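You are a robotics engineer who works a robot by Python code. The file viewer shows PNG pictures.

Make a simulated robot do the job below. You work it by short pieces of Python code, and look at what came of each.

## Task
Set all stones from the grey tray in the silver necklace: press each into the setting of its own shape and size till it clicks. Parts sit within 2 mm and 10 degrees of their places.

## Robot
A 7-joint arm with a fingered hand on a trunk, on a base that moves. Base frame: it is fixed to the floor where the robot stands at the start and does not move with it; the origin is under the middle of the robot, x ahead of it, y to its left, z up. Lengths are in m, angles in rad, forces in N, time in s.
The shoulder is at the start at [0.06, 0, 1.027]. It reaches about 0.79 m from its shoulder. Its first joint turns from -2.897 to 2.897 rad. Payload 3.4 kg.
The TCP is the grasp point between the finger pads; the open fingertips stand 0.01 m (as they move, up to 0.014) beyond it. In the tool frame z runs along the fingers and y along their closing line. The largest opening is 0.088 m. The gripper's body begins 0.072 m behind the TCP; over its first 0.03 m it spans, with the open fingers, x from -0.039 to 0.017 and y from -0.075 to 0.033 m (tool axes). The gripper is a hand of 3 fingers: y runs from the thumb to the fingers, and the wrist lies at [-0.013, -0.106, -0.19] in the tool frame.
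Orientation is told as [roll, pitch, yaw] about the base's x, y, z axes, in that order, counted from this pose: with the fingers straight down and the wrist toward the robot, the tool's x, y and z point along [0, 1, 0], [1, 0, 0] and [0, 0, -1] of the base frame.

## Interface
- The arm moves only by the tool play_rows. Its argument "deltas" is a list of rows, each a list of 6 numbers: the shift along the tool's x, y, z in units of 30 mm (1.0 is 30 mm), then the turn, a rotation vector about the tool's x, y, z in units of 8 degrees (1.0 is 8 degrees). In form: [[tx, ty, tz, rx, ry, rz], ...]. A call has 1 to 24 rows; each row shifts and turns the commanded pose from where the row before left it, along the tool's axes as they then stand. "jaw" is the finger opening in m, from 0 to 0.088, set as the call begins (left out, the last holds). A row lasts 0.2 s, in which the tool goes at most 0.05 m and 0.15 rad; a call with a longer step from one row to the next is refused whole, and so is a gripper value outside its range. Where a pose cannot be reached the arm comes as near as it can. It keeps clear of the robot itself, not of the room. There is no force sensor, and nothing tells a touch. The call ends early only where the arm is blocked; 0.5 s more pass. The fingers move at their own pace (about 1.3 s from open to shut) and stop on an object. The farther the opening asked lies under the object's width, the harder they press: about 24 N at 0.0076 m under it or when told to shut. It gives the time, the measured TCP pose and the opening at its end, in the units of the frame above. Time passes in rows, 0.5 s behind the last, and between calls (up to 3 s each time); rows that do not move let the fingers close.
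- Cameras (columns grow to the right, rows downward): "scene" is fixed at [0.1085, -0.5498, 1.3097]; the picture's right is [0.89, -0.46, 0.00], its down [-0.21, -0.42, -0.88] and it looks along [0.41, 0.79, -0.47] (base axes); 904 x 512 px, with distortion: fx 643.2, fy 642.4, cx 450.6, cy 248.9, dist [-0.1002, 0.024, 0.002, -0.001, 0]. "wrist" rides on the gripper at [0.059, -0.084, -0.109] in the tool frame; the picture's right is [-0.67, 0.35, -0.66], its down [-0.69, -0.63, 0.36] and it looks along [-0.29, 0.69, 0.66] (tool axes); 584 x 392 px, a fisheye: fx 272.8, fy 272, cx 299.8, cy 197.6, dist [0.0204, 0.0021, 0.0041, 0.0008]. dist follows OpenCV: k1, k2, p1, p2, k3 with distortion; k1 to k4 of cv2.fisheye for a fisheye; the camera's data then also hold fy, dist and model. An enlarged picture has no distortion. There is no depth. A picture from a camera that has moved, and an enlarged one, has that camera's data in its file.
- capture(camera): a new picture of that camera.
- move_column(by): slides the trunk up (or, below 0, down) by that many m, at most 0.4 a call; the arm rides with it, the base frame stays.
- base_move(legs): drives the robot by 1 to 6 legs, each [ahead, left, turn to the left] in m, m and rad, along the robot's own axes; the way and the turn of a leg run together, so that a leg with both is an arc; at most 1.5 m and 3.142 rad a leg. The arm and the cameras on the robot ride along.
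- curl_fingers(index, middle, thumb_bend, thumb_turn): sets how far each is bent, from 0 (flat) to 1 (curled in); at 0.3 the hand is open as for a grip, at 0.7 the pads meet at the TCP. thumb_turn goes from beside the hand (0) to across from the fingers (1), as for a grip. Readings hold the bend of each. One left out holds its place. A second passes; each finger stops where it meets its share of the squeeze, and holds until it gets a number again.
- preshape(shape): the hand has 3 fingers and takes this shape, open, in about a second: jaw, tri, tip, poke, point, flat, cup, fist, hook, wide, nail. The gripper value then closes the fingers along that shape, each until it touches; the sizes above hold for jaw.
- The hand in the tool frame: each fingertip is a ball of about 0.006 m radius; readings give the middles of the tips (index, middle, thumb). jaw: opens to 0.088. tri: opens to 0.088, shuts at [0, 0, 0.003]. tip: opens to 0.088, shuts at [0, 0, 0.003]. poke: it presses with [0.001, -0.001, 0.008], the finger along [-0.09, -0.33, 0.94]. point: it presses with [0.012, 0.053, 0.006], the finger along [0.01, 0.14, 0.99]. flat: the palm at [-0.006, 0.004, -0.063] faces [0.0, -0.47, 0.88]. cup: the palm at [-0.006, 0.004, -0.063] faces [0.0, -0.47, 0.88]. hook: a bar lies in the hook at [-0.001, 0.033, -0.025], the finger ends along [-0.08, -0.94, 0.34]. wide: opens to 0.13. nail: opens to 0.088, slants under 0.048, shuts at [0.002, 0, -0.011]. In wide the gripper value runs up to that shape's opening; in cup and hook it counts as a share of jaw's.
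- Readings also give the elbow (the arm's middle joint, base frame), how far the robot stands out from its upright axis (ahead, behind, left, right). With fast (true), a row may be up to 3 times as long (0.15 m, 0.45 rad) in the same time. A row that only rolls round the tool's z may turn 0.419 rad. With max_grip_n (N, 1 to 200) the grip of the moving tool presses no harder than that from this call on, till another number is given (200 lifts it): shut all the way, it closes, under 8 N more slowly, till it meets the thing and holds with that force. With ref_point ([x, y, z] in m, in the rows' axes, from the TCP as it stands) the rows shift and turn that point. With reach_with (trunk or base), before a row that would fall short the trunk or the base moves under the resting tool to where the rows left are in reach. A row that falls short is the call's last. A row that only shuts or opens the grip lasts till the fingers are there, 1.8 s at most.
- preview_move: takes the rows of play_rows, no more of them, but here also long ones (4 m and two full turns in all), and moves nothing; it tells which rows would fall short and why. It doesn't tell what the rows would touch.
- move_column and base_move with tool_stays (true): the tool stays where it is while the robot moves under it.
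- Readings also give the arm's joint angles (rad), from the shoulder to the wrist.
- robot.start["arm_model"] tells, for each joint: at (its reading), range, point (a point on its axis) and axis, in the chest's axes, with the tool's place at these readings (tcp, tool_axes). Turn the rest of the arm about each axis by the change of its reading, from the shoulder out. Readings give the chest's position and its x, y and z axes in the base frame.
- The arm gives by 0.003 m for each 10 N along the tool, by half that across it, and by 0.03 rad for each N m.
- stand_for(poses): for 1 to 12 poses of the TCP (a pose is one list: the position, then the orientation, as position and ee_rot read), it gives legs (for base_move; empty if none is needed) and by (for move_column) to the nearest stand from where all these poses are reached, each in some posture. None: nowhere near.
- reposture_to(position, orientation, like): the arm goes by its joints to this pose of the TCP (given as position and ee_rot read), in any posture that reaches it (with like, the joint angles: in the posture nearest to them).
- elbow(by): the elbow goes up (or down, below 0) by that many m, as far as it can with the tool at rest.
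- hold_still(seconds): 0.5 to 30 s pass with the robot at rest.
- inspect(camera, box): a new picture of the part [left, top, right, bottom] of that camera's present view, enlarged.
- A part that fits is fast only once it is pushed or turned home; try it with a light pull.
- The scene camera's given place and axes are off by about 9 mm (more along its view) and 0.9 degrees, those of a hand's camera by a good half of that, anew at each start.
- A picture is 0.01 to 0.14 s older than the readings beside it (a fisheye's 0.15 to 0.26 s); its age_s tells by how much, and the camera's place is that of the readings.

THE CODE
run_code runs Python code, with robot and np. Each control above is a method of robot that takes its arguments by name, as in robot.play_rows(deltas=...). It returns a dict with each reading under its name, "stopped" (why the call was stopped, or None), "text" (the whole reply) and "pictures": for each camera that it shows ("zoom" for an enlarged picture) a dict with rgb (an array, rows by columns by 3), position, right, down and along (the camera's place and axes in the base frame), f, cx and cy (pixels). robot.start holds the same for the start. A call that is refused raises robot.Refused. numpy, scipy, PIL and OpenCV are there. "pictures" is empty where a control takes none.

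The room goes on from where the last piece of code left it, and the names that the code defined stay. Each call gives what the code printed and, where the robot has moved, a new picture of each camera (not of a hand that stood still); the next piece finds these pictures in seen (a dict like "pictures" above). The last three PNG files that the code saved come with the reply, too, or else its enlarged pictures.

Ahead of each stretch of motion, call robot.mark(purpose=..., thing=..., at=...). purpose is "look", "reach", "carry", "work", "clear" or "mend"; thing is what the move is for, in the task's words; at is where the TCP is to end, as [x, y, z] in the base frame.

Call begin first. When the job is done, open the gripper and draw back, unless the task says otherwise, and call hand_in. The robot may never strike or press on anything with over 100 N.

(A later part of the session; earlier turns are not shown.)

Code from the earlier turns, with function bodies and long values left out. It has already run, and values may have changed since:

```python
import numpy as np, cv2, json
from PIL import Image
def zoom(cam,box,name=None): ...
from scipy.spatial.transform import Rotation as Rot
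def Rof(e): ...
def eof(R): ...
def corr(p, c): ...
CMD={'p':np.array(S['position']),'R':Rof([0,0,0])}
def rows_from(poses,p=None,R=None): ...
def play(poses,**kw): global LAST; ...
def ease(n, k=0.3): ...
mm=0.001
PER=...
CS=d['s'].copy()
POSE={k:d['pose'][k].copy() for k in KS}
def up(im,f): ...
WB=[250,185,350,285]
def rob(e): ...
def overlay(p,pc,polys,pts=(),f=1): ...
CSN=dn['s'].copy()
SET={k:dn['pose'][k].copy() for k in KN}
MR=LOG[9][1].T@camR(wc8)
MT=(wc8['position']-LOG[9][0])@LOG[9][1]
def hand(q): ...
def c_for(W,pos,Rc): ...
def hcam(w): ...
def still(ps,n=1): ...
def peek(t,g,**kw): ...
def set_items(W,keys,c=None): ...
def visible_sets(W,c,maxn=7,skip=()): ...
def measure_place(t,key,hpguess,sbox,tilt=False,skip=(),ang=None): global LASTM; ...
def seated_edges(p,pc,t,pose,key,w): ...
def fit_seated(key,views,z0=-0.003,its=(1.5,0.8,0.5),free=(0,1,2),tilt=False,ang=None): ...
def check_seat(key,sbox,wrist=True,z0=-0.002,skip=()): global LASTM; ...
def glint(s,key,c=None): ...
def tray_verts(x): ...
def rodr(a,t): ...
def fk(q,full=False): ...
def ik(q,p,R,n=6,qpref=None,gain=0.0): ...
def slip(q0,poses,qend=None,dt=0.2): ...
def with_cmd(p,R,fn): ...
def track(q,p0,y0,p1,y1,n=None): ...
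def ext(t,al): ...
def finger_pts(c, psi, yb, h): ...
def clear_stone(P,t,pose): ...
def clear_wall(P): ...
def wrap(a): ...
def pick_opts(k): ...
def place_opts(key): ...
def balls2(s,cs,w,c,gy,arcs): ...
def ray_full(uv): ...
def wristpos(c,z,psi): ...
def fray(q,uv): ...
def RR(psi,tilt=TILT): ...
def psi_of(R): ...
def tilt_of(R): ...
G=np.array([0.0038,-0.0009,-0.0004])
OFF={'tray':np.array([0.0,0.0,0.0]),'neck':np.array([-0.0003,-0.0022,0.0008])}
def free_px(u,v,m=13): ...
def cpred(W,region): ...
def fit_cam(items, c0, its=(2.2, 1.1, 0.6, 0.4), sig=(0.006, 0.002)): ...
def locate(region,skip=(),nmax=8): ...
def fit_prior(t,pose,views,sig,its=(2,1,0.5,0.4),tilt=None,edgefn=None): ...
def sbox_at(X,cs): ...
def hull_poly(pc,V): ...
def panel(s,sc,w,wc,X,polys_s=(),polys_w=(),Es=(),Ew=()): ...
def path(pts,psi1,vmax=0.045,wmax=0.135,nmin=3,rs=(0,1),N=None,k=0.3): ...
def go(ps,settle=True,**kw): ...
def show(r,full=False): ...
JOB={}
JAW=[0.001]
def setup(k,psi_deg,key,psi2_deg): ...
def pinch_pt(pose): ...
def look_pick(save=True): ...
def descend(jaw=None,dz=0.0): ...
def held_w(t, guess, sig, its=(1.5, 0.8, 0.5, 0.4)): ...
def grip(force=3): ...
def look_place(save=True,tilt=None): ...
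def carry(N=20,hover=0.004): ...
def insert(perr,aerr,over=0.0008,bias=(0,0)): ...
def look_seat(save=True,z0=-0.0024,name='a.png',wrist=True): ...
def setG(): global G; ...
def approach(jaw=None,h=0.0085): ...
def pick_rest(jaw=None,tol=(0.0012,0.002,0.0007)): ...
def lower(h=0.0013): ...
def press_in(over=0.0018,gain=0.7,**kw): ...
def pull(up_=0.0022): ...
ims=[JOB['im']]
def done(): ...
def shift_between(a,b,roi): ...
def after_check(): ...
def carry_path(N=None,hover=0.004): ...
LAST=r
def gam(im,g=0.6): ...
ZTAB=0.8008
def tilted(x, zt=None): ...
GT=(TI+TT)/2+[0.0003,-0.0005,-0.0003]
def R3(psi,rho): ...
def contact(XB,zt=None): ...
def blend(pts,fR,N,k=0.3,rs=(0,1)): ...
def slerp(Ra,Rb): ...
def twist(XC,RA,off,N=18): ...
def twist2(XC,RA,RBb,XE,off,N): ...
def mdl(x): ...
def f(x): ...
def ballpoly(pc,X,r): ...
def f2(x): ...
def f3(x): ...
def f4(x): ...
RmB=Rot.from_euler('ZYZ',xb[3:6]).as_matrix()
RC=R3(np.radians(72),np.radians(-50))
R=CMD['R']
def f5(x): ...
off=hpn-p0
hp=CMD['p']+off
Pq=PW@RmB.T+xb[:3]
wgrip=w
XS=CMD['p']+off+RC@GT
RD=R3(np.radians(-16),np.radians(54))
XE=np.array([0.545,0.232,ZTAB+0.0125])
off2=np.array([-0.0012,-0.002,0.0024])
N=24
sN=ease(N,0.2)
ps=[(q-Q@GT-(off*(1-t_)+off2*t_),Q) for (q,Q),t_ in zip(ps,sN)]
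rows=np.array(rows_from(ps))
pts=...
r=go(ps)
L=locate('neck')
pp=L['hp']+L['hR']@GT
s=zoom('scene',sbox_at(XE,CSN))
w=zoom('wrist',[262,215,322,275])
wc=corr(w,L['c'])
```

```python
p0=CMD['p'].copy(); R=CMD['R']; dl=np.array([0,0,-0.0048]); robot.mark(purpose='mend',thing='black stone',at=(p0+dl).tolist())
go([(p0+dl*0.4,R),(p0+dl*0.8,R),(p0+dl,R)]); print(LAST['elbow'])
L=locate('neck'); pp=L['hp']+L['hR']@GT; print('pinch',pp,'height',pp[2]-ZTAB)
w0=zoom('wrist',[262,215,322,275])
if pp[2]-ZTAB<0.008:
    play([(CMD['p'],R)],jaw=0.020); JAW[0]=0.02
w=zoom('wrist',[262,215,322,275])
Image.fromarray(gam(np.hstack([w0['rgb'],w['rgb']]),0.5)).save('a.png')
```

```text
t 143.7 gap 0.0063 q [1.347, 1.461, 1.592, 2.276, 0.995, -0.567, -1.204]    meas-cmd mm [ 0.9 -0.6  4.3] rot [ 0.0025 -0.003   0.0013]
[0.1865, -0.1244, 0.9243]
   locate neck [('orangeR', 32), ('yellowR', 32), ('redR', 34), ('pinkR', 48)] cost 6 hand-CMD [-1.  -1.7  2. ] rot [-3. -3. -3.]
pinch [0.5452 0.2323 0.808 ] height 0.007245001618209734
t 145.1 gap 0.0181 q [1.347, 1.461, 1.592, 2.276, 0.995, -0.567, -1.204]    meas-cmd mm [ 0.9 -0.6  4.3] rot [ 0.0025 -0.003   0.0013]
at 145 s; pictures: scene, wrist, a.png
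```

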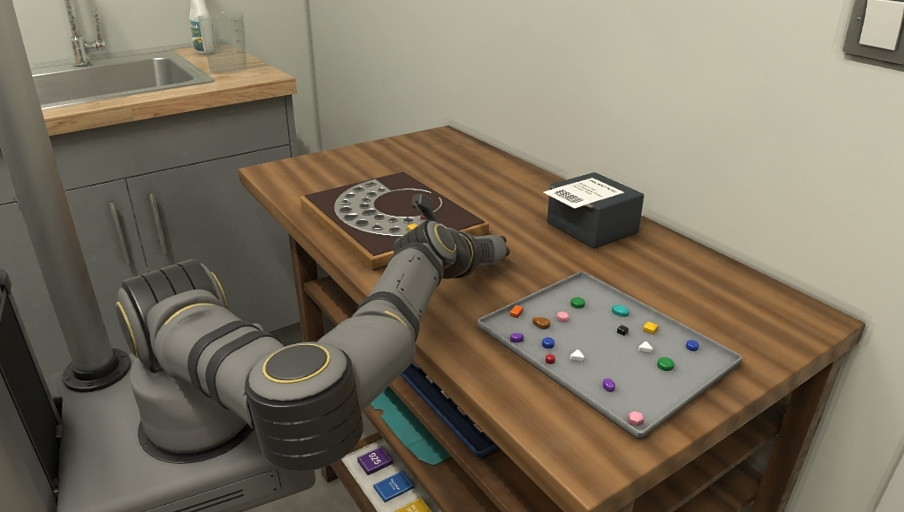

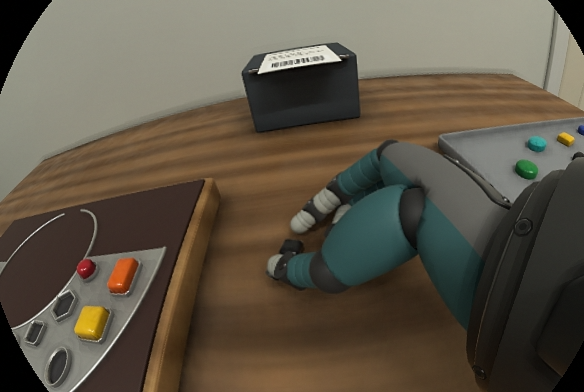

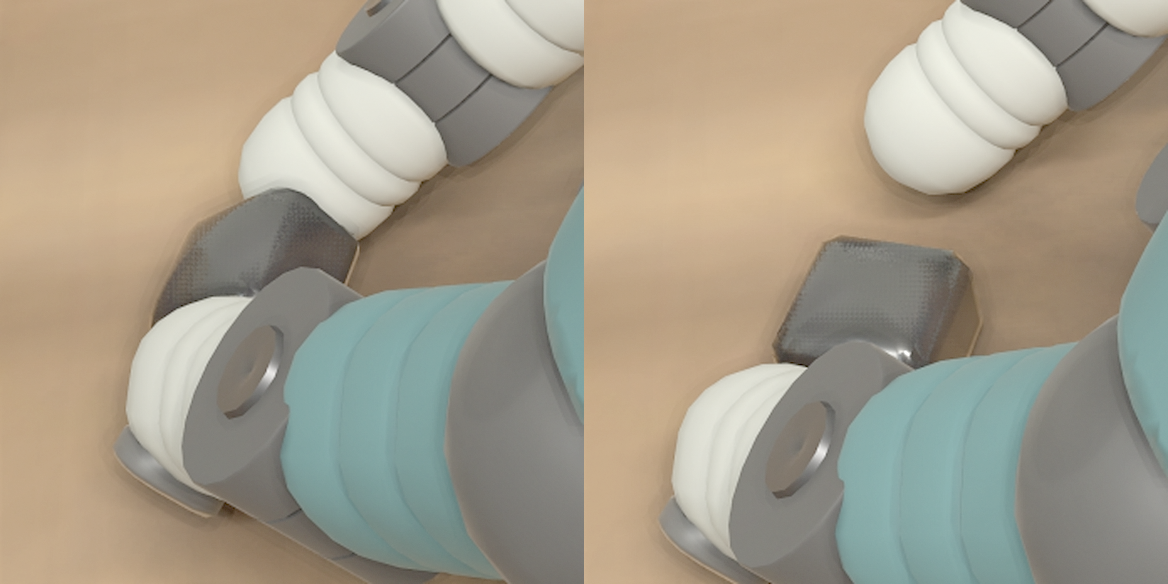

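```python
wc=corr(w,L['c']); g0=np.r_[pp[0],pp[1]-0.002,ZTAB,np.radians(-16)]
pr,_,o,ED,V=fit_prior('black',g0,[(w,wc)],[0.003,0.003,0.0002,0.2],its=(2.5,1.5,0.8,0.4)); print(pr,np.degrees(pr[3]),o.cost,len(ED[0][0]))
im0=overlay(w,wc,[V[:8],V[8:16]],[ED[0][0]])
POSE['blackB']=pr
TILT=-0.03
def RR(psi,tilt=None): return Rof([0,0,psi])@Rot.from_rotvec([TILT if tilt is None else tilt,0,0]).as_matrix()
R1=RR(pr[3]); p0=CMD['p'].copy(); tg=np.r_[pr[:2],ZTAB+0.034]-R1@np.array([0.003,-0.001,0])-[-0.001,-0.002,0.002]
ps=blend([p0,p0+[0,0,0.025],tg+[0,0,0.004],tg],slerp(CMD['R'],R1),11,rs=(0.15,1.0),k=0.2)
rows=np.array(rows_from(ps)); print('turn',(np.linalg.norm(rows[:,3:],axis=1).max()*np.radians(8)).round(3))
pv=robot.preview_move(deltas=rows.tolist())['text']; print(pv[:100])
Image.fromarray(gam(im0,0.6)).save('a.png')
if pv.startswith('every row') and np.linalg.norm(rows[:,3:],axis=1).max()*np.radians(8)<0.149:
    robot.mark(purpose='mend',thing='black stone',at=tg.tolist()); r=play(ps); print(r['elbow'])
```

```text
[ 0.5437  0.231   0.8008 -0.2378] -13.62674238095801 3.63188561924779 35
turn 0.126
every row is in reach
fingertips at the last pose, as now bent (base frame): [[0.561, 0.226, 0.832],
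t 147.7 gap 0.0181 q [0.857, 0.876, 1.606, 1.937, 1.553, -1.21, -1.681]    meas-cmd mm [ 0.8 -1.1  3.2] rot [0.006  0.002  0.0008]
[0.2493, -0.0082, 1.0655]
at 148 s; pictures: scene, wrist, a.png
```

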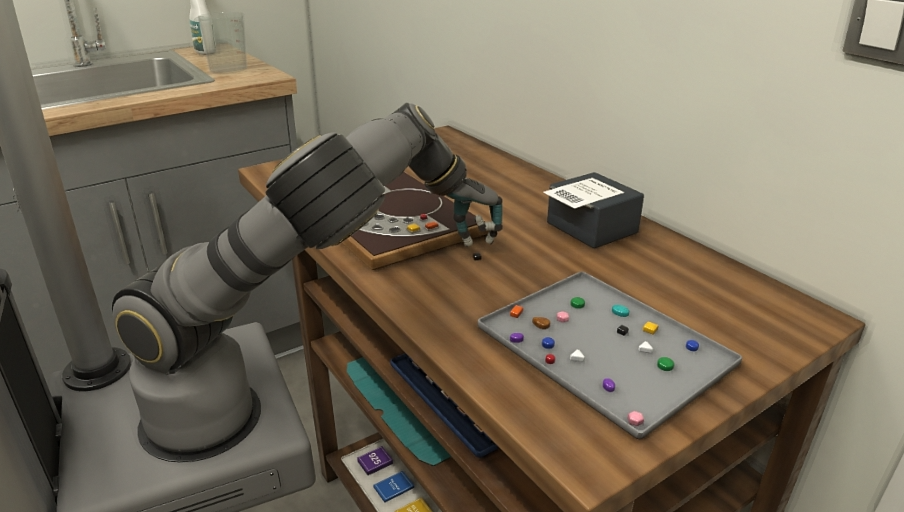

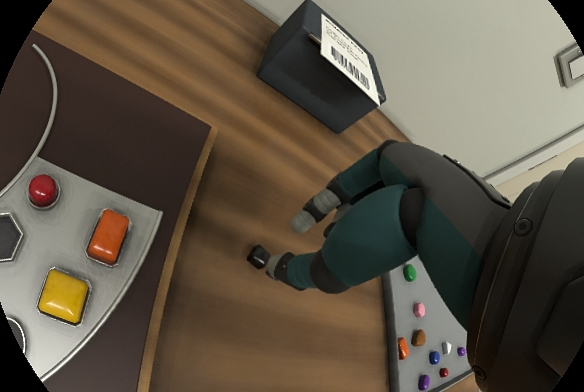

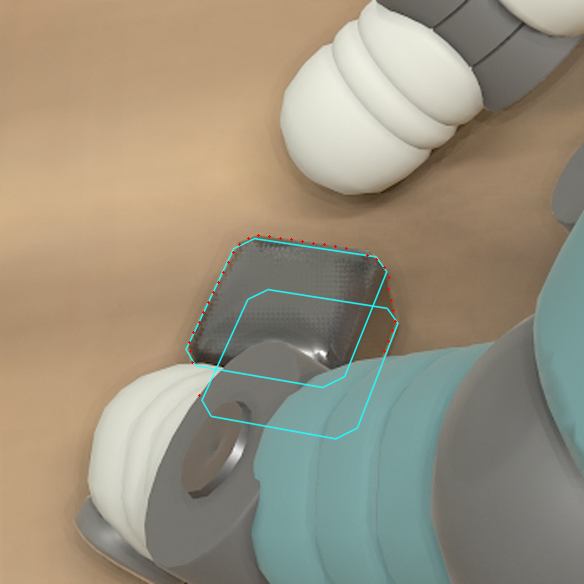

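```python
robot.mark(purpose='mend',thing='black stone',at=CMD['p'].tolist())
r=robot.elbow(by=0.12); LAST=r; print(r['text'][:400]); print(r['joint angles'],r['elbow'],np.array(r['position'])-CMD['p'],np.array(r['ee_rot'])-eof(CMD['R']))
r=robot.preshape(shape='nail'); LAST=r; print(r['finger_gap'],r['fingertips'],r['time_s'])
L=locate('neck')
Image.fromarray(up(gam(L['W']['rgb']),1)).save('a.png')
```

```text
time_s: 149.3
position: [0.5454, 0.2288, 0.8359]
ee_rot: [0.005, -0.028, -0.235]
finger_gap: 0.0181
shape: tip
bend: [0.59, 0.93, 0.62, 1.0]
fingertips: [[0.0002, 0.0156, 0.0039], [-0.0062, -0.0031, -0.0392], [0.0002, -0.0172, 0.0039]]
joint angles: [0.597, 0.293, 1.049, 1.937, 2.098, -0.717, -1.836]
elbow: [0.1867, 0.094, 1.141]
out of reach, approached as far as the arm can: row 1
trunk travel l
[0.597, 0.293, 1.049, 1.937, 2.098, -0.717, -1.836] [0.1867, 0.094, 1.141] [ 0.0004 -0.0011  0.0031] [0.005  0.002  0.0028]
0.0795 [[0.0, 0.0465, 0.0031], [-0.0084, -0.0031, -0.0396], [0.0005, -0.0491, 0.0027]] 150.2
   locate neck [('orangeR', 46), ('yellowR', 46), ('redR', 33)] cost 5 hand-CMD [-1.3 -2.   2.2] rot [1. 2. 1.]
at 150 s; pictures: scene, wrist, a.png
```

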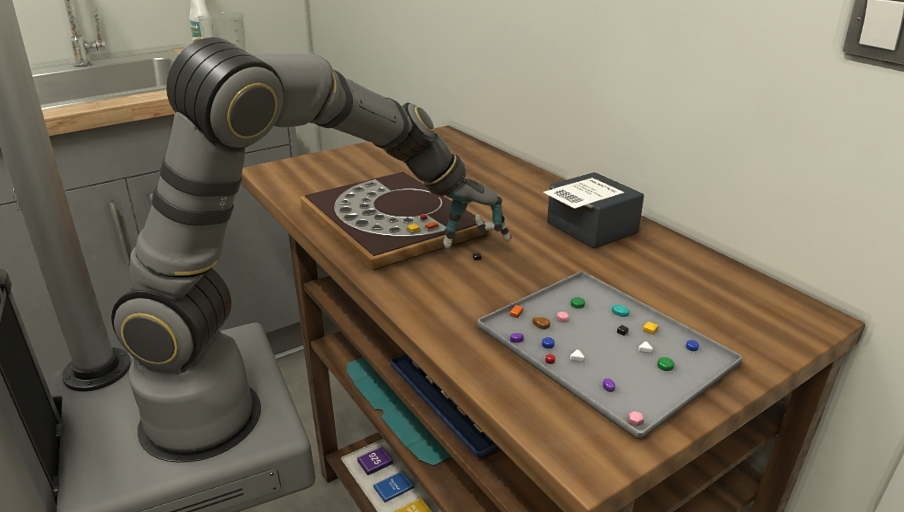

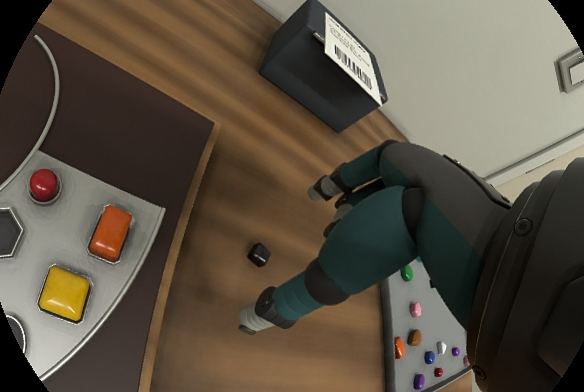

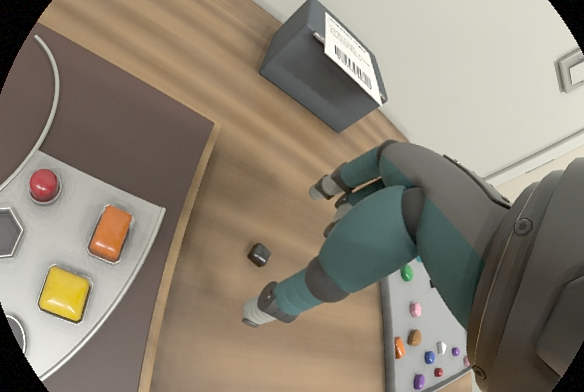

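```python
GX,GZ=3.0,-1.1
def setG():
    global G
    w=JOB['w']*1000; G=np.array([GX,-0.9+0.13*(w-12),GZ])*mm
def look_pick(save=True):
    k,t=JOB['k'],JOB['t']; reg=JOB.get('reg','tray'); cs=CS if reg=='tray' else CSN
    L=locate(reg); w=zoom('wrist',WB); s=zoom('scene',sbox_at(POSE[k][:3],cs)); wc,sc=corr(w,L['c']),corr(s,cs)
    pr,_,o,ED,V=fit_prior(t,POSE[k],[(w,wc),(s,sc)],[0.002,0.002,0.0003,0.1],its=(1.5,0.8,0.4))
    print('   stone-map',((pr-POSE[k])[:3]*1000).round(2),round(np.degrees(pr[3]-POSE[k][3]),1),[len(e[0]) for e in ED],round(o.cost,1))
    JOB.update(pose=pr,L=L,err=pinch_pt(pr)-(L['hp']+L['hR']@G),dpsi=wrap(pr[3]+JOB['al']-psi_of(L['hR'])) if t in PER else 0.0)
    print('   to go',(JOB['err']*1000).round(2),'dpsi',round(np.degrees(JOB['dpsi']),1))
    JOB['im']=panel(s,sc,w,wc,pr[:3],Es=[ED[1][0]],Ew=[ED[0][0]])
    if save: Image.fromarray(JOB['im']).save('a.png')
def descend(jaw=None,dz=0.0):
    reg=JOB.get('reg','tray'); L=JOB['L']; err=pinch_pt(JOB['pose'])-(L['hp']+L['hR']@G)+[0,0,dz]; p0=CMD['p'].copy(); psi=psi_of(CMD['R'])+(JOB['dpsi'] if abs(JOB['dpsi'])>0.02 else 0); R=RR(psi)
    OFF[reg]=L['hp']-CMD['p']; err=err+(CMD['R']-R)@G
    ps=[(p0+err*[0.8,0.8,0.25],R),(p0+err*[1,1,0.72],R),(p0+err,R)]
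    kw={} if jaw is None else {'jaw':float(jaw)}
    if jaw is not None: JAW[0]=jaw
    go(ps,**kw); look_pick(False); OFF[reg]=JOB['L']['hp']-CMD['p']
    e=JOB['err']@JOB['L']['hR']; print('   in tool axes',(e*1000).round(2)); return e
setup('blackB',-13.6,'blackR',7.5); JOB['reg']='neck'; setG(); OFF['neck']=L['hp']-CMD['p']
R=RR(JOB['psi']); fin=pinch_pt(POSE['blackB'])-R@G-OFF['neck']; tg=fin+[0,0,0.0085]; p0=CMD['p'].copy()
robot.mark(purpose='reach',thing='black stone',at=fin.tolist())
go([(p0+(tg-p0)*t_,R) for t_ in ease(7)],jaw=0.016,max_grip_n=10); JAW[0]=0.016
look_pick()
```

```text
blackB -> blackR psi [-13.6   7.5] w 11.8 wall 123.4 tray nbrs []
t 152.8 gap 0.0168 q [0.534, 0.346, 0.984, 1.976, 1.974, -0.689, -1.717]    meas-cmd mm [ 1.2 -1.2  2.6] rot [0.005  0.002  0.0028]
   locate neck [('orangeR', 45), ('yellowR', 47), ('redR', 33)] cost 5 hand-CMD [-1.2 -2.2  1.7] rot [3. 2. 1.]
   stone-map [ 0.07 -0.24 -0.28] 4.4 [30, 38] 8.2
   to go [-0.05 -0.06 -8.2 ] dpsi 4.3
at 153 s; pictures: scene, wrist, a.png
```

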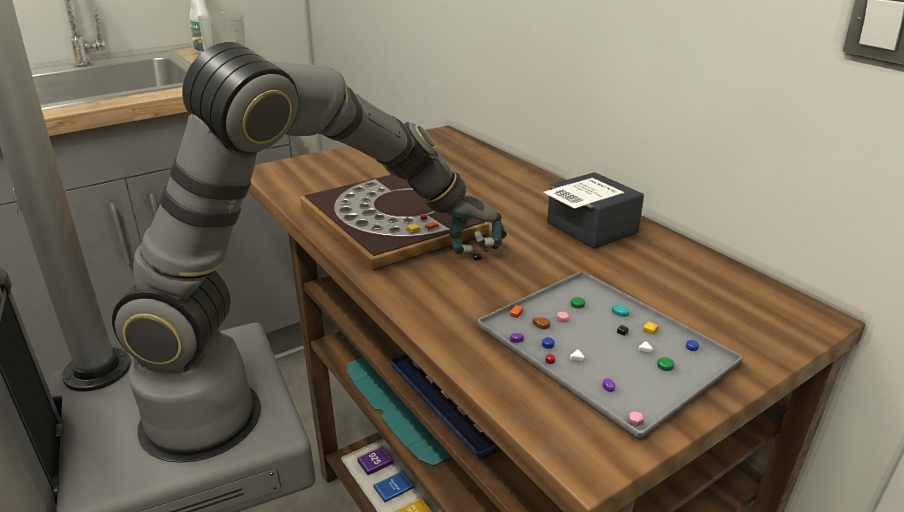

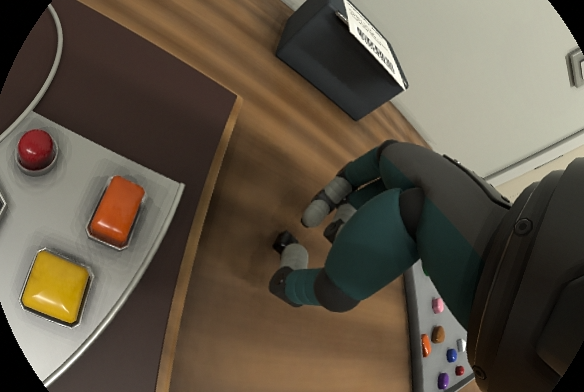

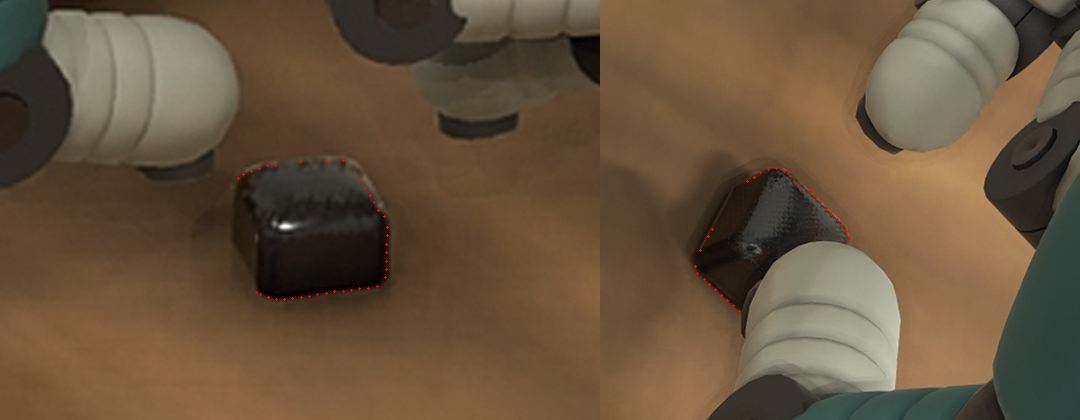

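```python
POSE['blackB']=JOB['pose'].copy(); POSE['blackB'][2]=ZTAB-0.0001
JOB['dpsi']*=0.7
e=descend()
if abs(e[0])<0.0012 and abs(e[1])<0.002 and abs(e[2])<0.0007:
    grip(); s=zoom('scene',sbox_at(POSE['blackB'][:3],CSN)); w=zoom('wrist',WB)
    Image.fromarray(gam(np.vstack([JOB['im'],panel(s,corr(s,CSN),w,corr(w,JOB['L']['c']),JOB['pose'][:3])]))).save('a.png'); print(LAST['fingertips'])
else: Image.fromarray(JOB['im']).save('a.png')
```

```text
t 154.3 gap 0.0172 q [0.545, 0.354, 0.979, 1.993, 1.944, -0.642, -1.737]    meas-cmd mm [ 0.2 -1.   2.5] rot [-0.      0.     -0.0021]
   locate neck [('orangeR', 45), ('yellowR', 32), ('redR', 33)] cost 3 hand-CMD [-1.4 -2.3  2.1] rot [ 3.  1. -3.]
   stone-map [ 0.14 -0.27 -0.12] 0.9 [23, 48] 8.0
   to go [ 0.32 -0.22 -0.35] dpsi 2.4
   in tool axes [-0.16  0.35  0.36]
t 155.6 gap 0.0063 q [0.545, 0.354, 0.979, 1.993, 1.946, -0.642, -1.737]    meas-cmd mm [ 0.2 -1.   2.6] rot [-0.      0.     -0.0021]
   before [ 2.84 -0.57 -0.74] 2.4 gripped [ 2.69 -0.67 -0.73] 1.6 32 2.4
[[0.0037, 0.008, -0.0101], [-0.0072, -0.004, -0.0441], [0.0021, -0.012, -0.0113]]
at 156 s; pictures: scene, wrist, a.png
```

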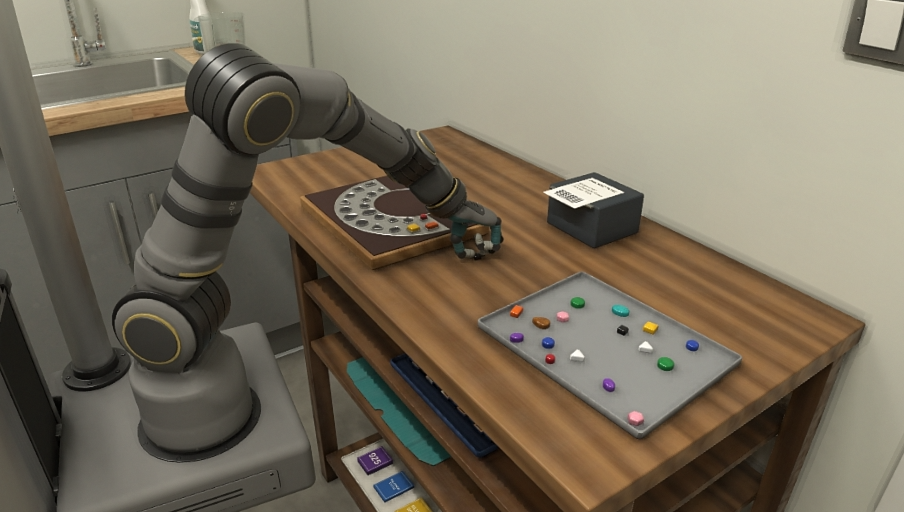

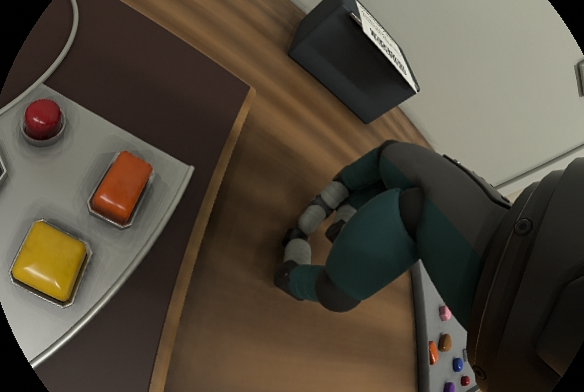

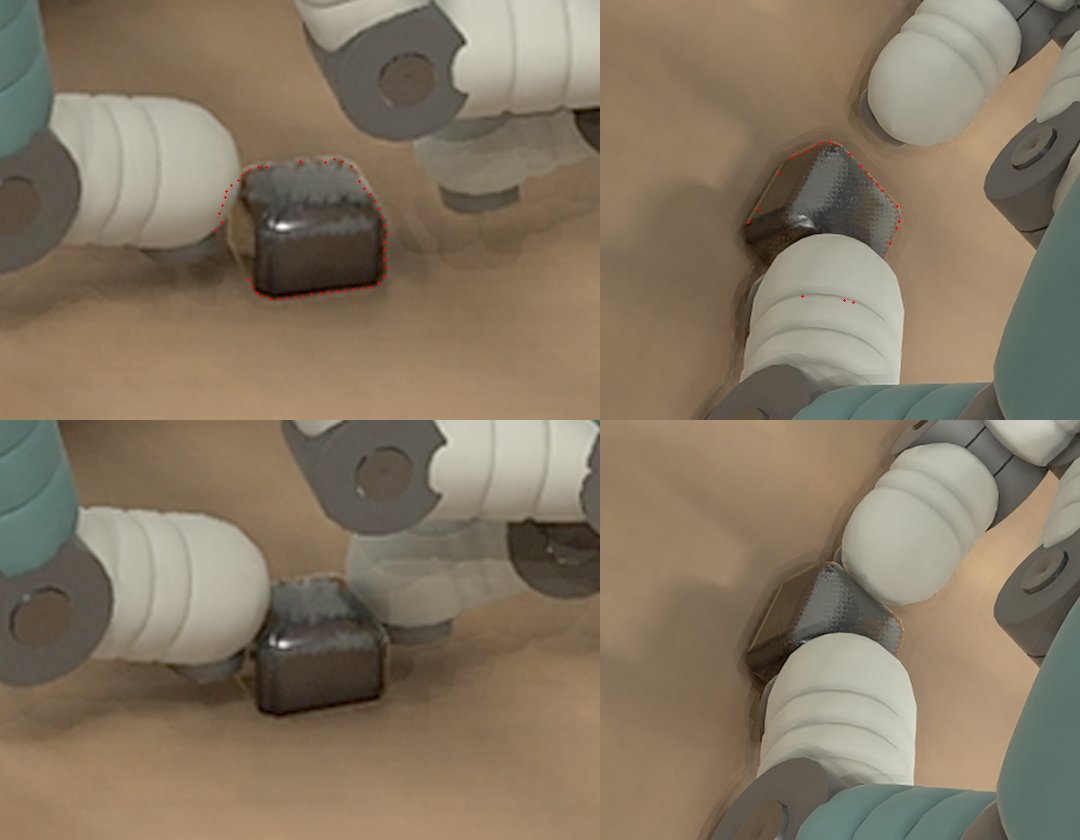

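```python
def carry_path(N=None,hover=0.004,zt=0.858):
    key=JOB['key']; h=JOB['held']; t=JOB['t']
    comp=wrap(h[1]+JOB['al'])-(np.radians(1.5) if t in('orange','yellow','black','pink','white') else 0) if t in PER else 0
    R=RR(JOB['psi2']-comp); fin=SET[key][:3]-R@(h[0]+[0,0,0.0004])-OFF['neck']; tgt=fin+[0,0,hover]; p0=CMD['p'].copy()
    a=np.r_[p0[:2],zt-0.012]; b=np.r_[tgt[:2],zt]
    return path([a,a+[0,0,0.016],a*0.5+b*0.5+[0,0,0.012],b+[0,0,0.003],b,tgt],JOB['psi2']-comp,rs=(0.05,0.94),N=N,k=0.2),fin
ps,fin=carry_path(24); print(np.array([p for p,_ in ps])[::2].round(3))
h0=JOB['held']; carry(24); look_place(tilt=0.3); print('gap',LAST['finger_gap'])
```

```text
[[0.545 0.23  0.799]
 [0.545 0.23  0.808]
 [0.544 0.232 0.827]
 [0.537 0.243 0.845]
 [0.526 0.261 0.853]
 [0.514 0.28  0.857]
 [0.502 0.299 0.859]
 [0.49  0.318 0.859]
 [0.478 0.337 0.858]
 [0.466 0.356 0.854]
 [0.459 0.367 0.841]
 [0.459 0.368 0.832]]
   model [-0.001  0.026 -0.021] max dq 0.07 margin 0.52
t 160.8 gap 0.0063 q [0.449, 0.215, 1.234, 2.046, 2.131, -0.668, -1.84]    meas-cmd mm [ 2.2 -0.5  2.9] rot [ 0.    -0.001  0.004]
   locate neck [('blueR', 58), ('teal', 60), ('greenR', 60), ('brown', 52), ('blueL', 60), ('greenL', 59), ('blackL', 58), ('whiteL', 58)] cost 61 hand-CMD [-0.5 -2.9  2.3] rot [-1.  4.  6.]
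   stone-setting [ 1.12 -0.66  3.97] ang -1.9 tilt [-0.094 -0.02 ] held [ 2.63 -0.41 -0.08] was [ 2.69 -0.67 -0.73] [37, 46] 7.5
gap 0.0063
at 161 s; pictures: scene, wrist, a.png
```

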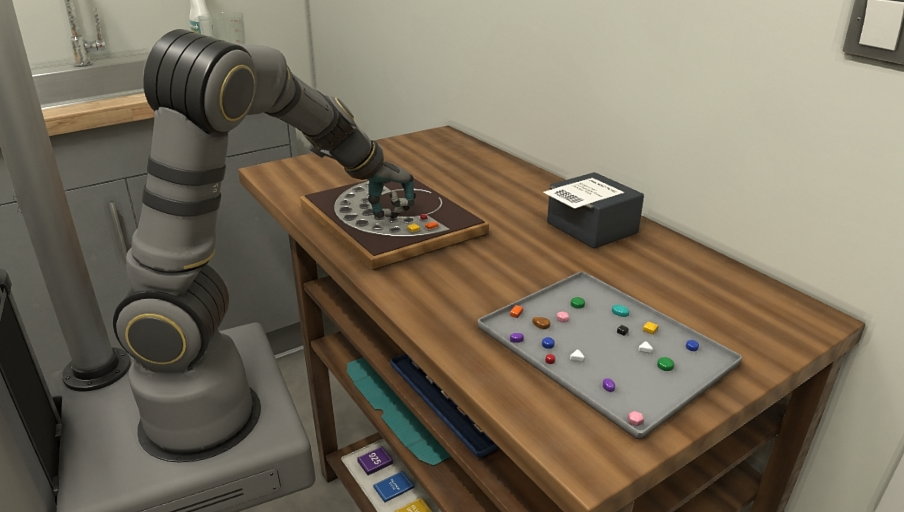

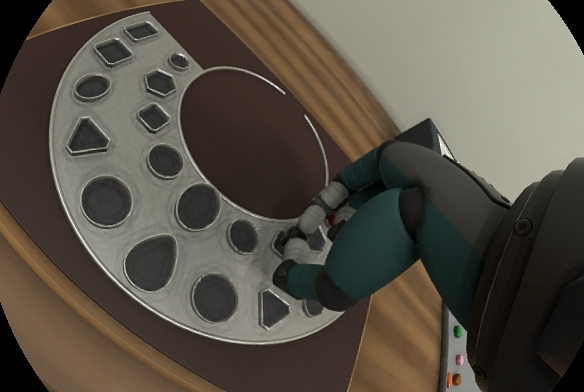

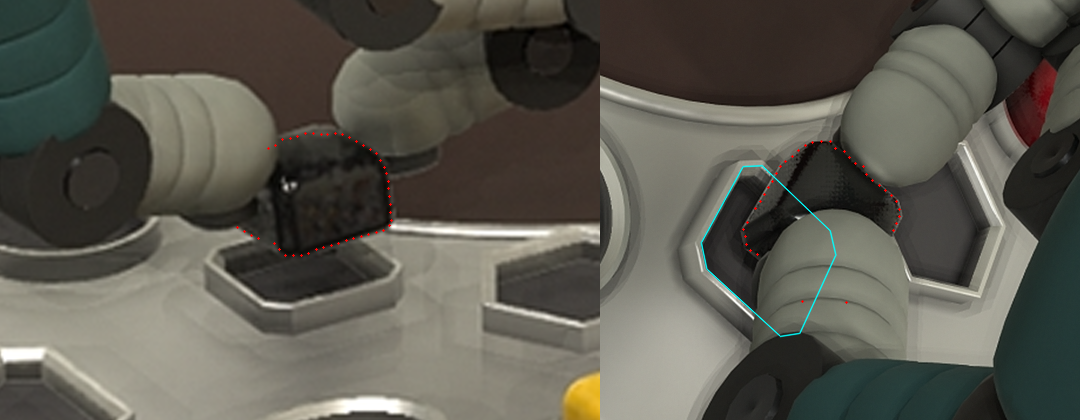

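```python
def finish(tol=0.0008):
    global ims
    ims=[JOB['im']]
    if np.linalg.norm(JOB['perr'][:2])<tol and abs(JOB['aerr'])<0.05:
        x=press_in(); ims.append(JOB['im'])
        if abs(x[2])<0.0005:
            x=pull(); ims.append(JOB['im'])
    Image.fromarray(gam(np.vstack(ims),0.8)).save('a.png')
lower(); finish()
```

```text
t 162.6 gap 0.0063 q [0.454, 0.22, 1.236, 2.054, 2.121, -0.648, -1.852]    meas-cmd mm [ 1.3 -1.7  1.7] rot [ 0.001   0.     -0.0014]
   locate neck [('blueR', 58), ('teal', 60), ('greenR', 60), ('brown', 49), ('blueL', 60), ('greenL', 59), ('blackL', 55), ('whiteL', 59)] cost 57 hand-CMD [-0.1 -2.3  2. ] rot [-1.  4. -1.]
   stone-setting [0.77 0.72 0.74] ang -4.2 tilt [-0.157 -0.062] held [ 2.67 -0.11  0.16] was [ 2.63 -0.41 -0.08] [37, 45] 8.4
at 163 s; pictures: scene, wrist, a.png
```

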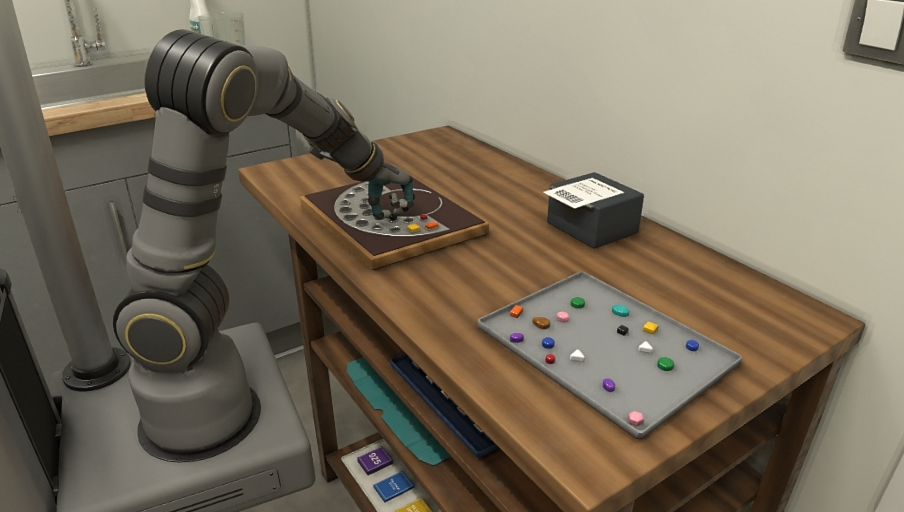

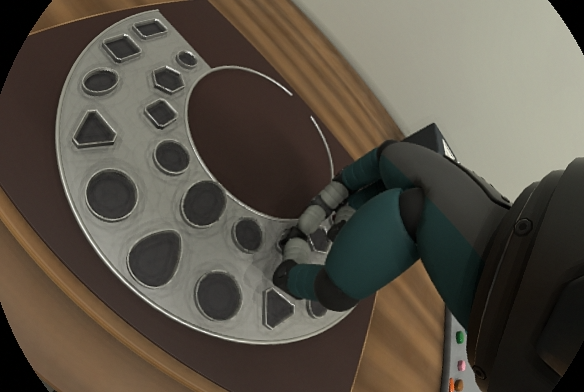

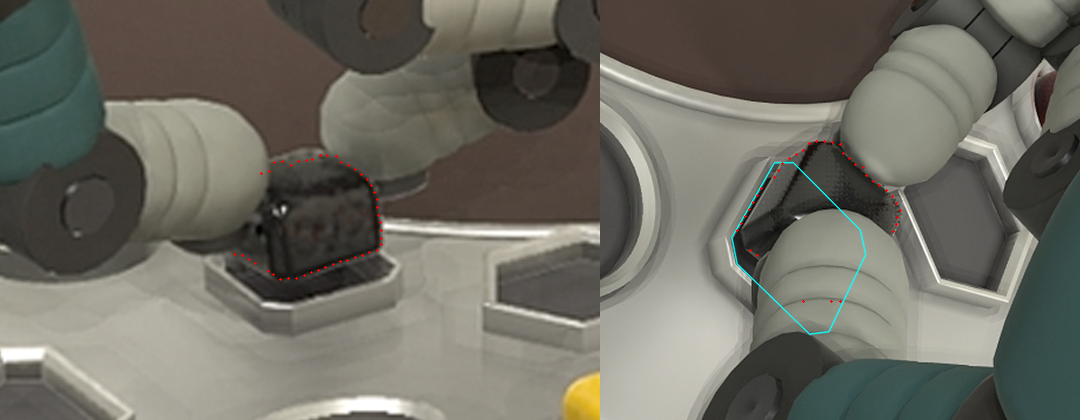

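```python
JOB['aerr']*=0.55; ims=[]
x=press_in(gain=0.9); ims.append(JOB['im'])
Image.fromarray(gam(np.vstack(ims),0.8)).save('a.png')
```

```text
t 164.3 gap 0.0064 q [0.483, 0.215, 1.25, 2.072, 2.126, -0.604, -1.895]    meas-cmd mm [ 2.  -2.2  3.5] rot [ 0.     -0.001  -0.0001]
   locate neck [('blueR', 58), ('greenR', 60), ('teal', 60), ('brown', 58), ('blueL', 60), ('greenL', 59), ('blackL', 59), ('whiteL', 58)] cost 63 hand-CMD [-0.1 -2.5  3.8] rot [-1.  2.  1.]
   seat [-0.13  0.17 -1.69] ang -0.4 tilt [ 0.009 -0.   ] [23, 22] 2.4 hand over rim [ 0.7 -2.7 -2.2]
at 164 s; pictures: scene, wrist, a.png
```

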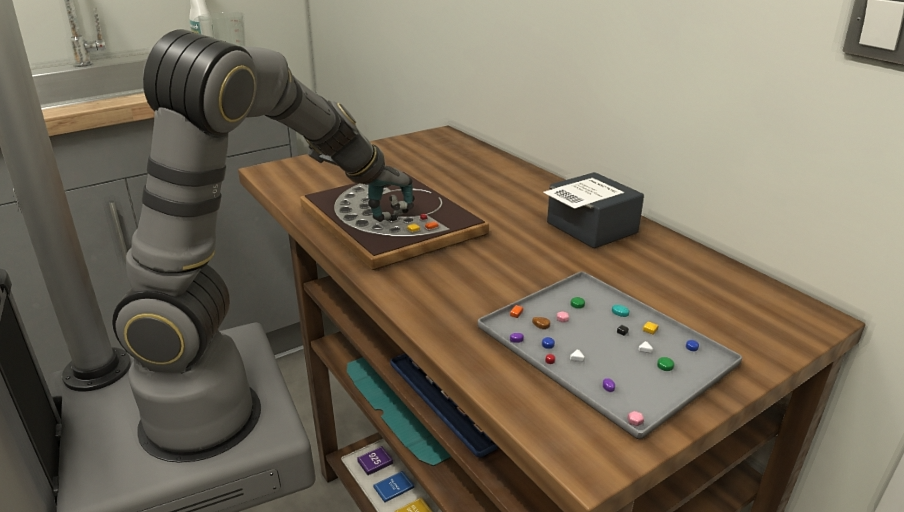

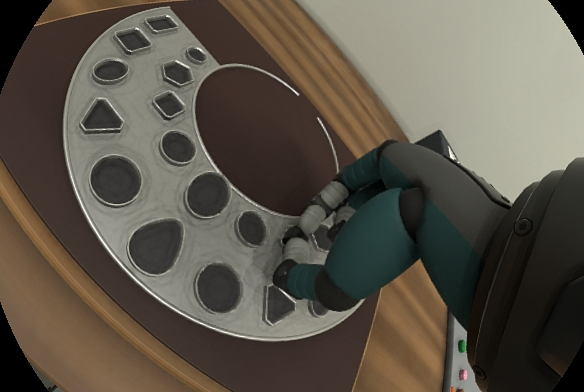

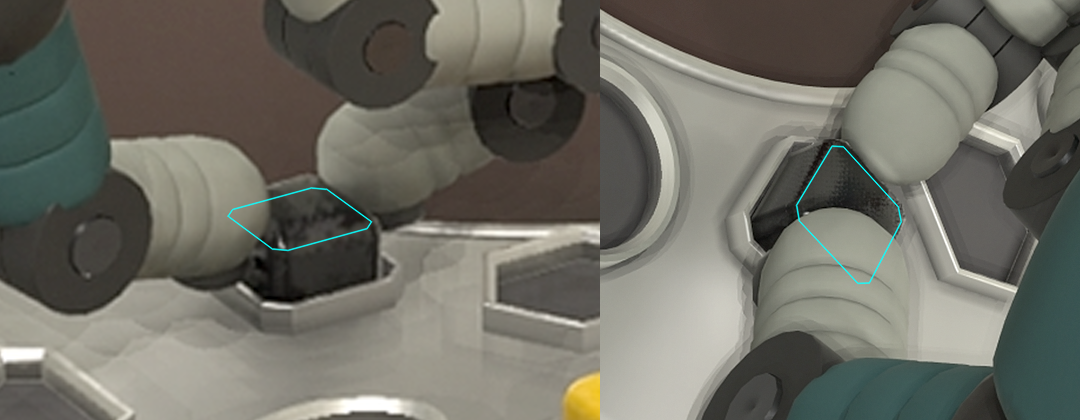

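```python
x=pull(); ims.append(JOB['im']); print(LAST['finger_gap'],LAST['fingertips'])
Image.fromarray(gam(np.vstack(ims),0.6)).save('a.png')
```

```text
t 165.6 gap 0.0059 q [0.494, 0.209, 1.262, 2.066, 2.143, -0.609, -1.909]    meas-cmd mm [0.3 0.1 3. ] rot [ 0.     -0.     -0.0001]
   locate neck [('blueR', 58), ('greenR', 60), ('teal', 60), ('brown', 55), ('blueL', 60), ('greenL', 59), ('blackL', 59), ('whiteL', 58)] cost 61 hand-CMD [-0.6 -1.6  2.7] rot [-2.  3.  2.]
   seat [-0.17  0.05 -2.4 ] ang -0.6 tilt [-0.041 -0.031] [16, 5] 2.4 hand over rim [ 0.2 -1.8  0.7]
0.0059 [[0.0037, 0.008, -0.0101], [-0.0072, -0.004, -0.0441], [0.0012, -0.0114, -0.0111]]
at 166 s; pictures: scene, wrist, a.png
```

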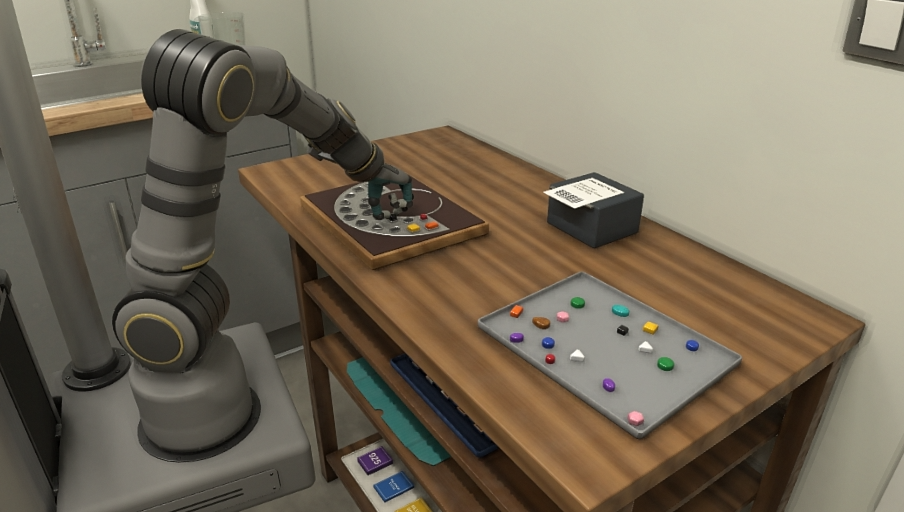

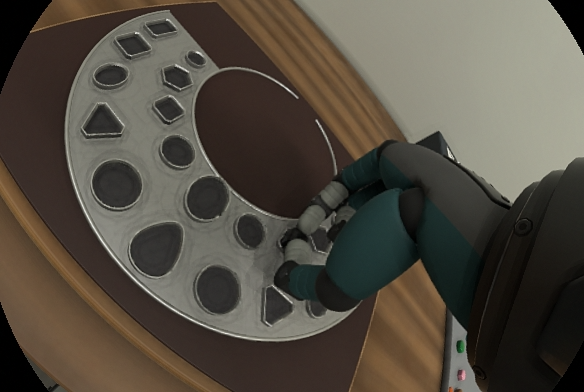

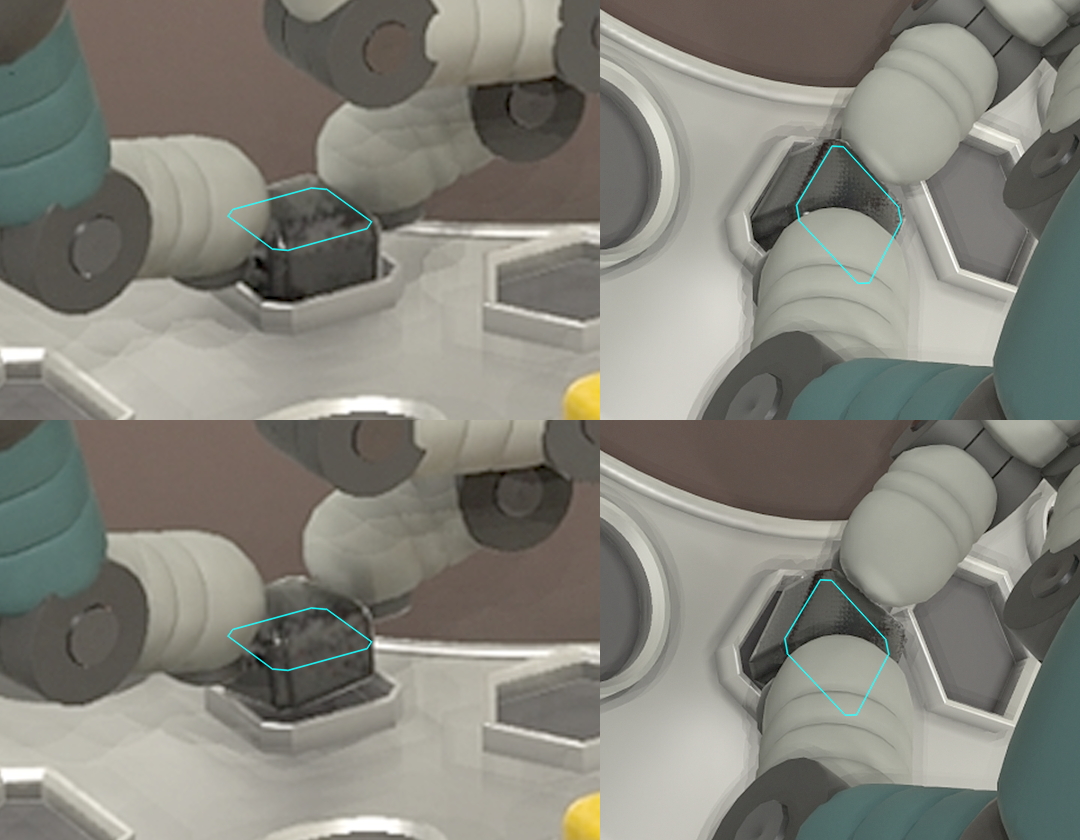

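```python
look_place(False,tilt=0.3); ims=[JOB['im']]
if np.linalg.norm(JOB['perr'][:2])<0.0011:
    JOB['aerr']*=0.5
    x=press_in(over=0.0032,gain=0.7); ims.append(JOB['im'])
Image.fromarray(gam(np.vstack(ims),0.6)).save('a.png')
```

```text
locate neck [('blueR', 58), ('greenR', 60), ('teal', 60), ('brown', 55), ('blueL', 60), ('greenL', 59), ('blackL', 59), ('whiteL', 58)] cost 61 hand-CMD [-0.6 -1.6  2.7] rot [-2.  3.  2.]
   stone-setting [-0.04  1.19 -0.45] ang 2.8 tilt [ 0.117 -0.104] held [3.01 0.35 1.13] was [ 2.67 -0.11  0.16] [36, 40] 10.7
at 166 s; pictures: a.png
```

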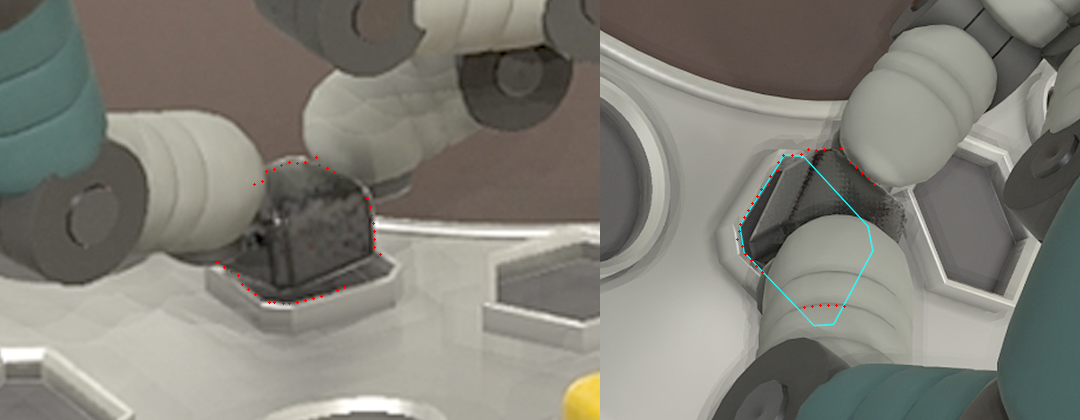

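```python
JOB['perr']=np.array([-0.0004,0.0008,0.0006]); JOB['aerr']=0.0; JOB['held']=(np.array([2.7,-0.2,0.0])*mm,JOB['held'][1])
x=press_in(over=0.0036,gain=0.9); ims=[JOB['im']]; s_press=JOB['s']
Image.fromarray(gam(np.vstack(ims),0.6)).save('a.png')
```

```text
t 167.3 gap 0.0069 q [0.475, 0.223, 1.241, 2.072, 2.112, -0.604, -1.885]    meas-cmd mm [ 0.9 -0.5  4.8] rot [-0.001  -0.     -0.0001]
   locate neck [('blueR', 59), ('greenR', 60), ('teal', 59), ('brown', 55), ('blueL', 60), ('greenL', 59), ('blackL', 58), ('whiteL', 56)] cost 62 hand-CMD [ 0.  -1.7  4.9] rot [-0.  2.  1.]
   seat [ 0.08 -0.03 -2.56] ang 0.1 tilt [-0.029 -0.007] [20, 22] 2.5 hand over rim [ 1.2 -2.6 -3.7]
at 167 s; pictures: scene, wrist, a.png
```

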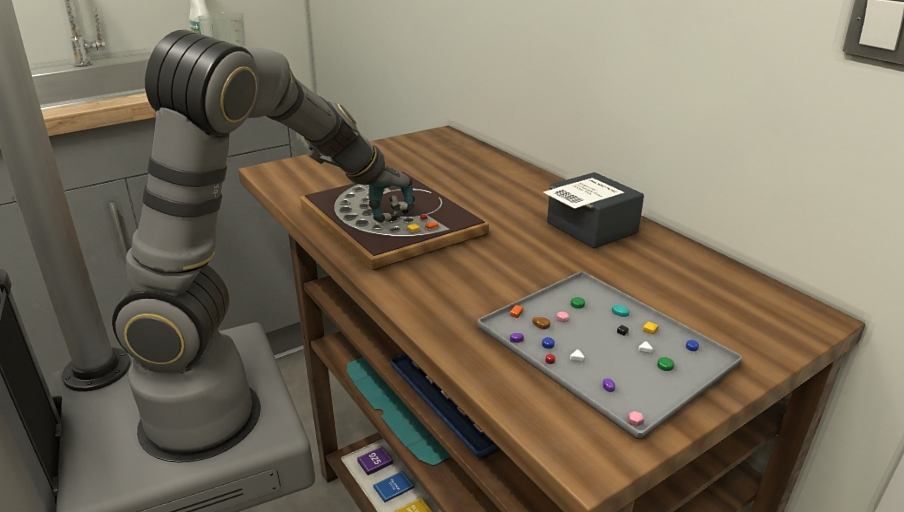

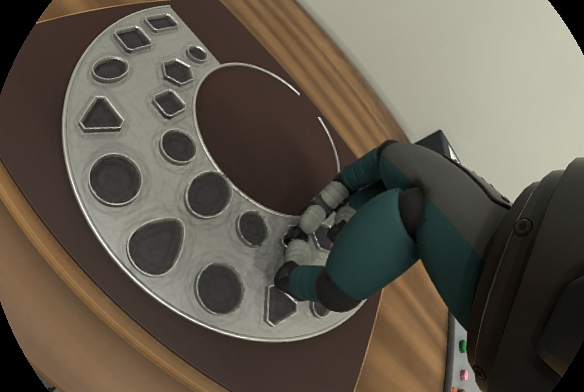

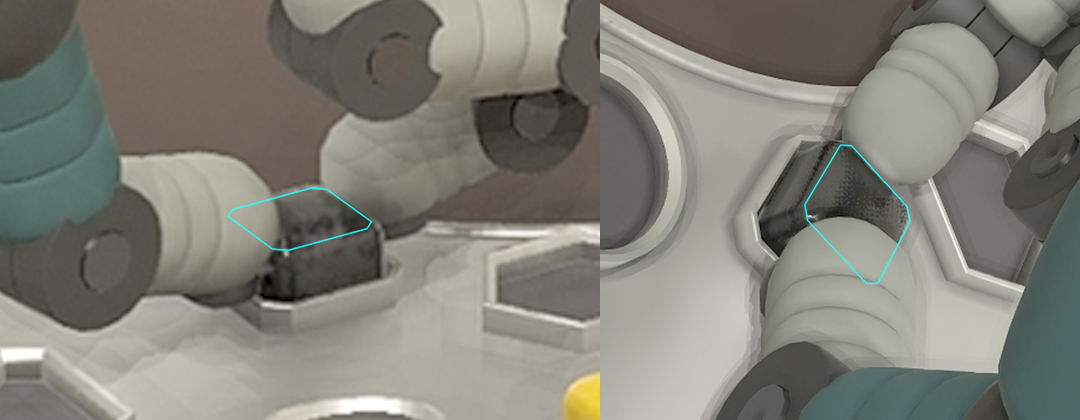

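```python
x=pull(0.0026); ims.append(JOB['im']); print(LAST['finger_gap'],LAST['fingertips'])
Image.fromarray(gam(np.vstack(ims),0.6)).save('a.png')
```

```text
t 168.7 gap 0.0022 q [0.499, 0.211, 1.262, 2.066, 2.145, -0.607, -1.915]    meas-cmd mm [ 1.6 -1.1  0.7] rot [-0.001  -0.     -0.0001]
   locate neck [('blueR', 58), ('greenR', 60), ('teal', 60), ('brown', 55), ('blueL', 60), ('greenL', 59), ('blackL', 59), ('whiteL', 57)] cost 62 hand-CMD [ 0.3 -2.4  2.9] rot [-2.  2.  1.]
   seat [ 0.12 -0.13 -2.52] ang -0.0 tilt [-0.049  0.007] [25, 9] 3.4 hand over rim [ 1.4 -3.4  0.5]
0.0022 [[0.0039, 0.0047, -0.011], [-0.0076, -0.0035, -0.0445], [0.0014, -0.0079, -0.0121]]
at 169 s; pictures: scene, wrist, a.png
```

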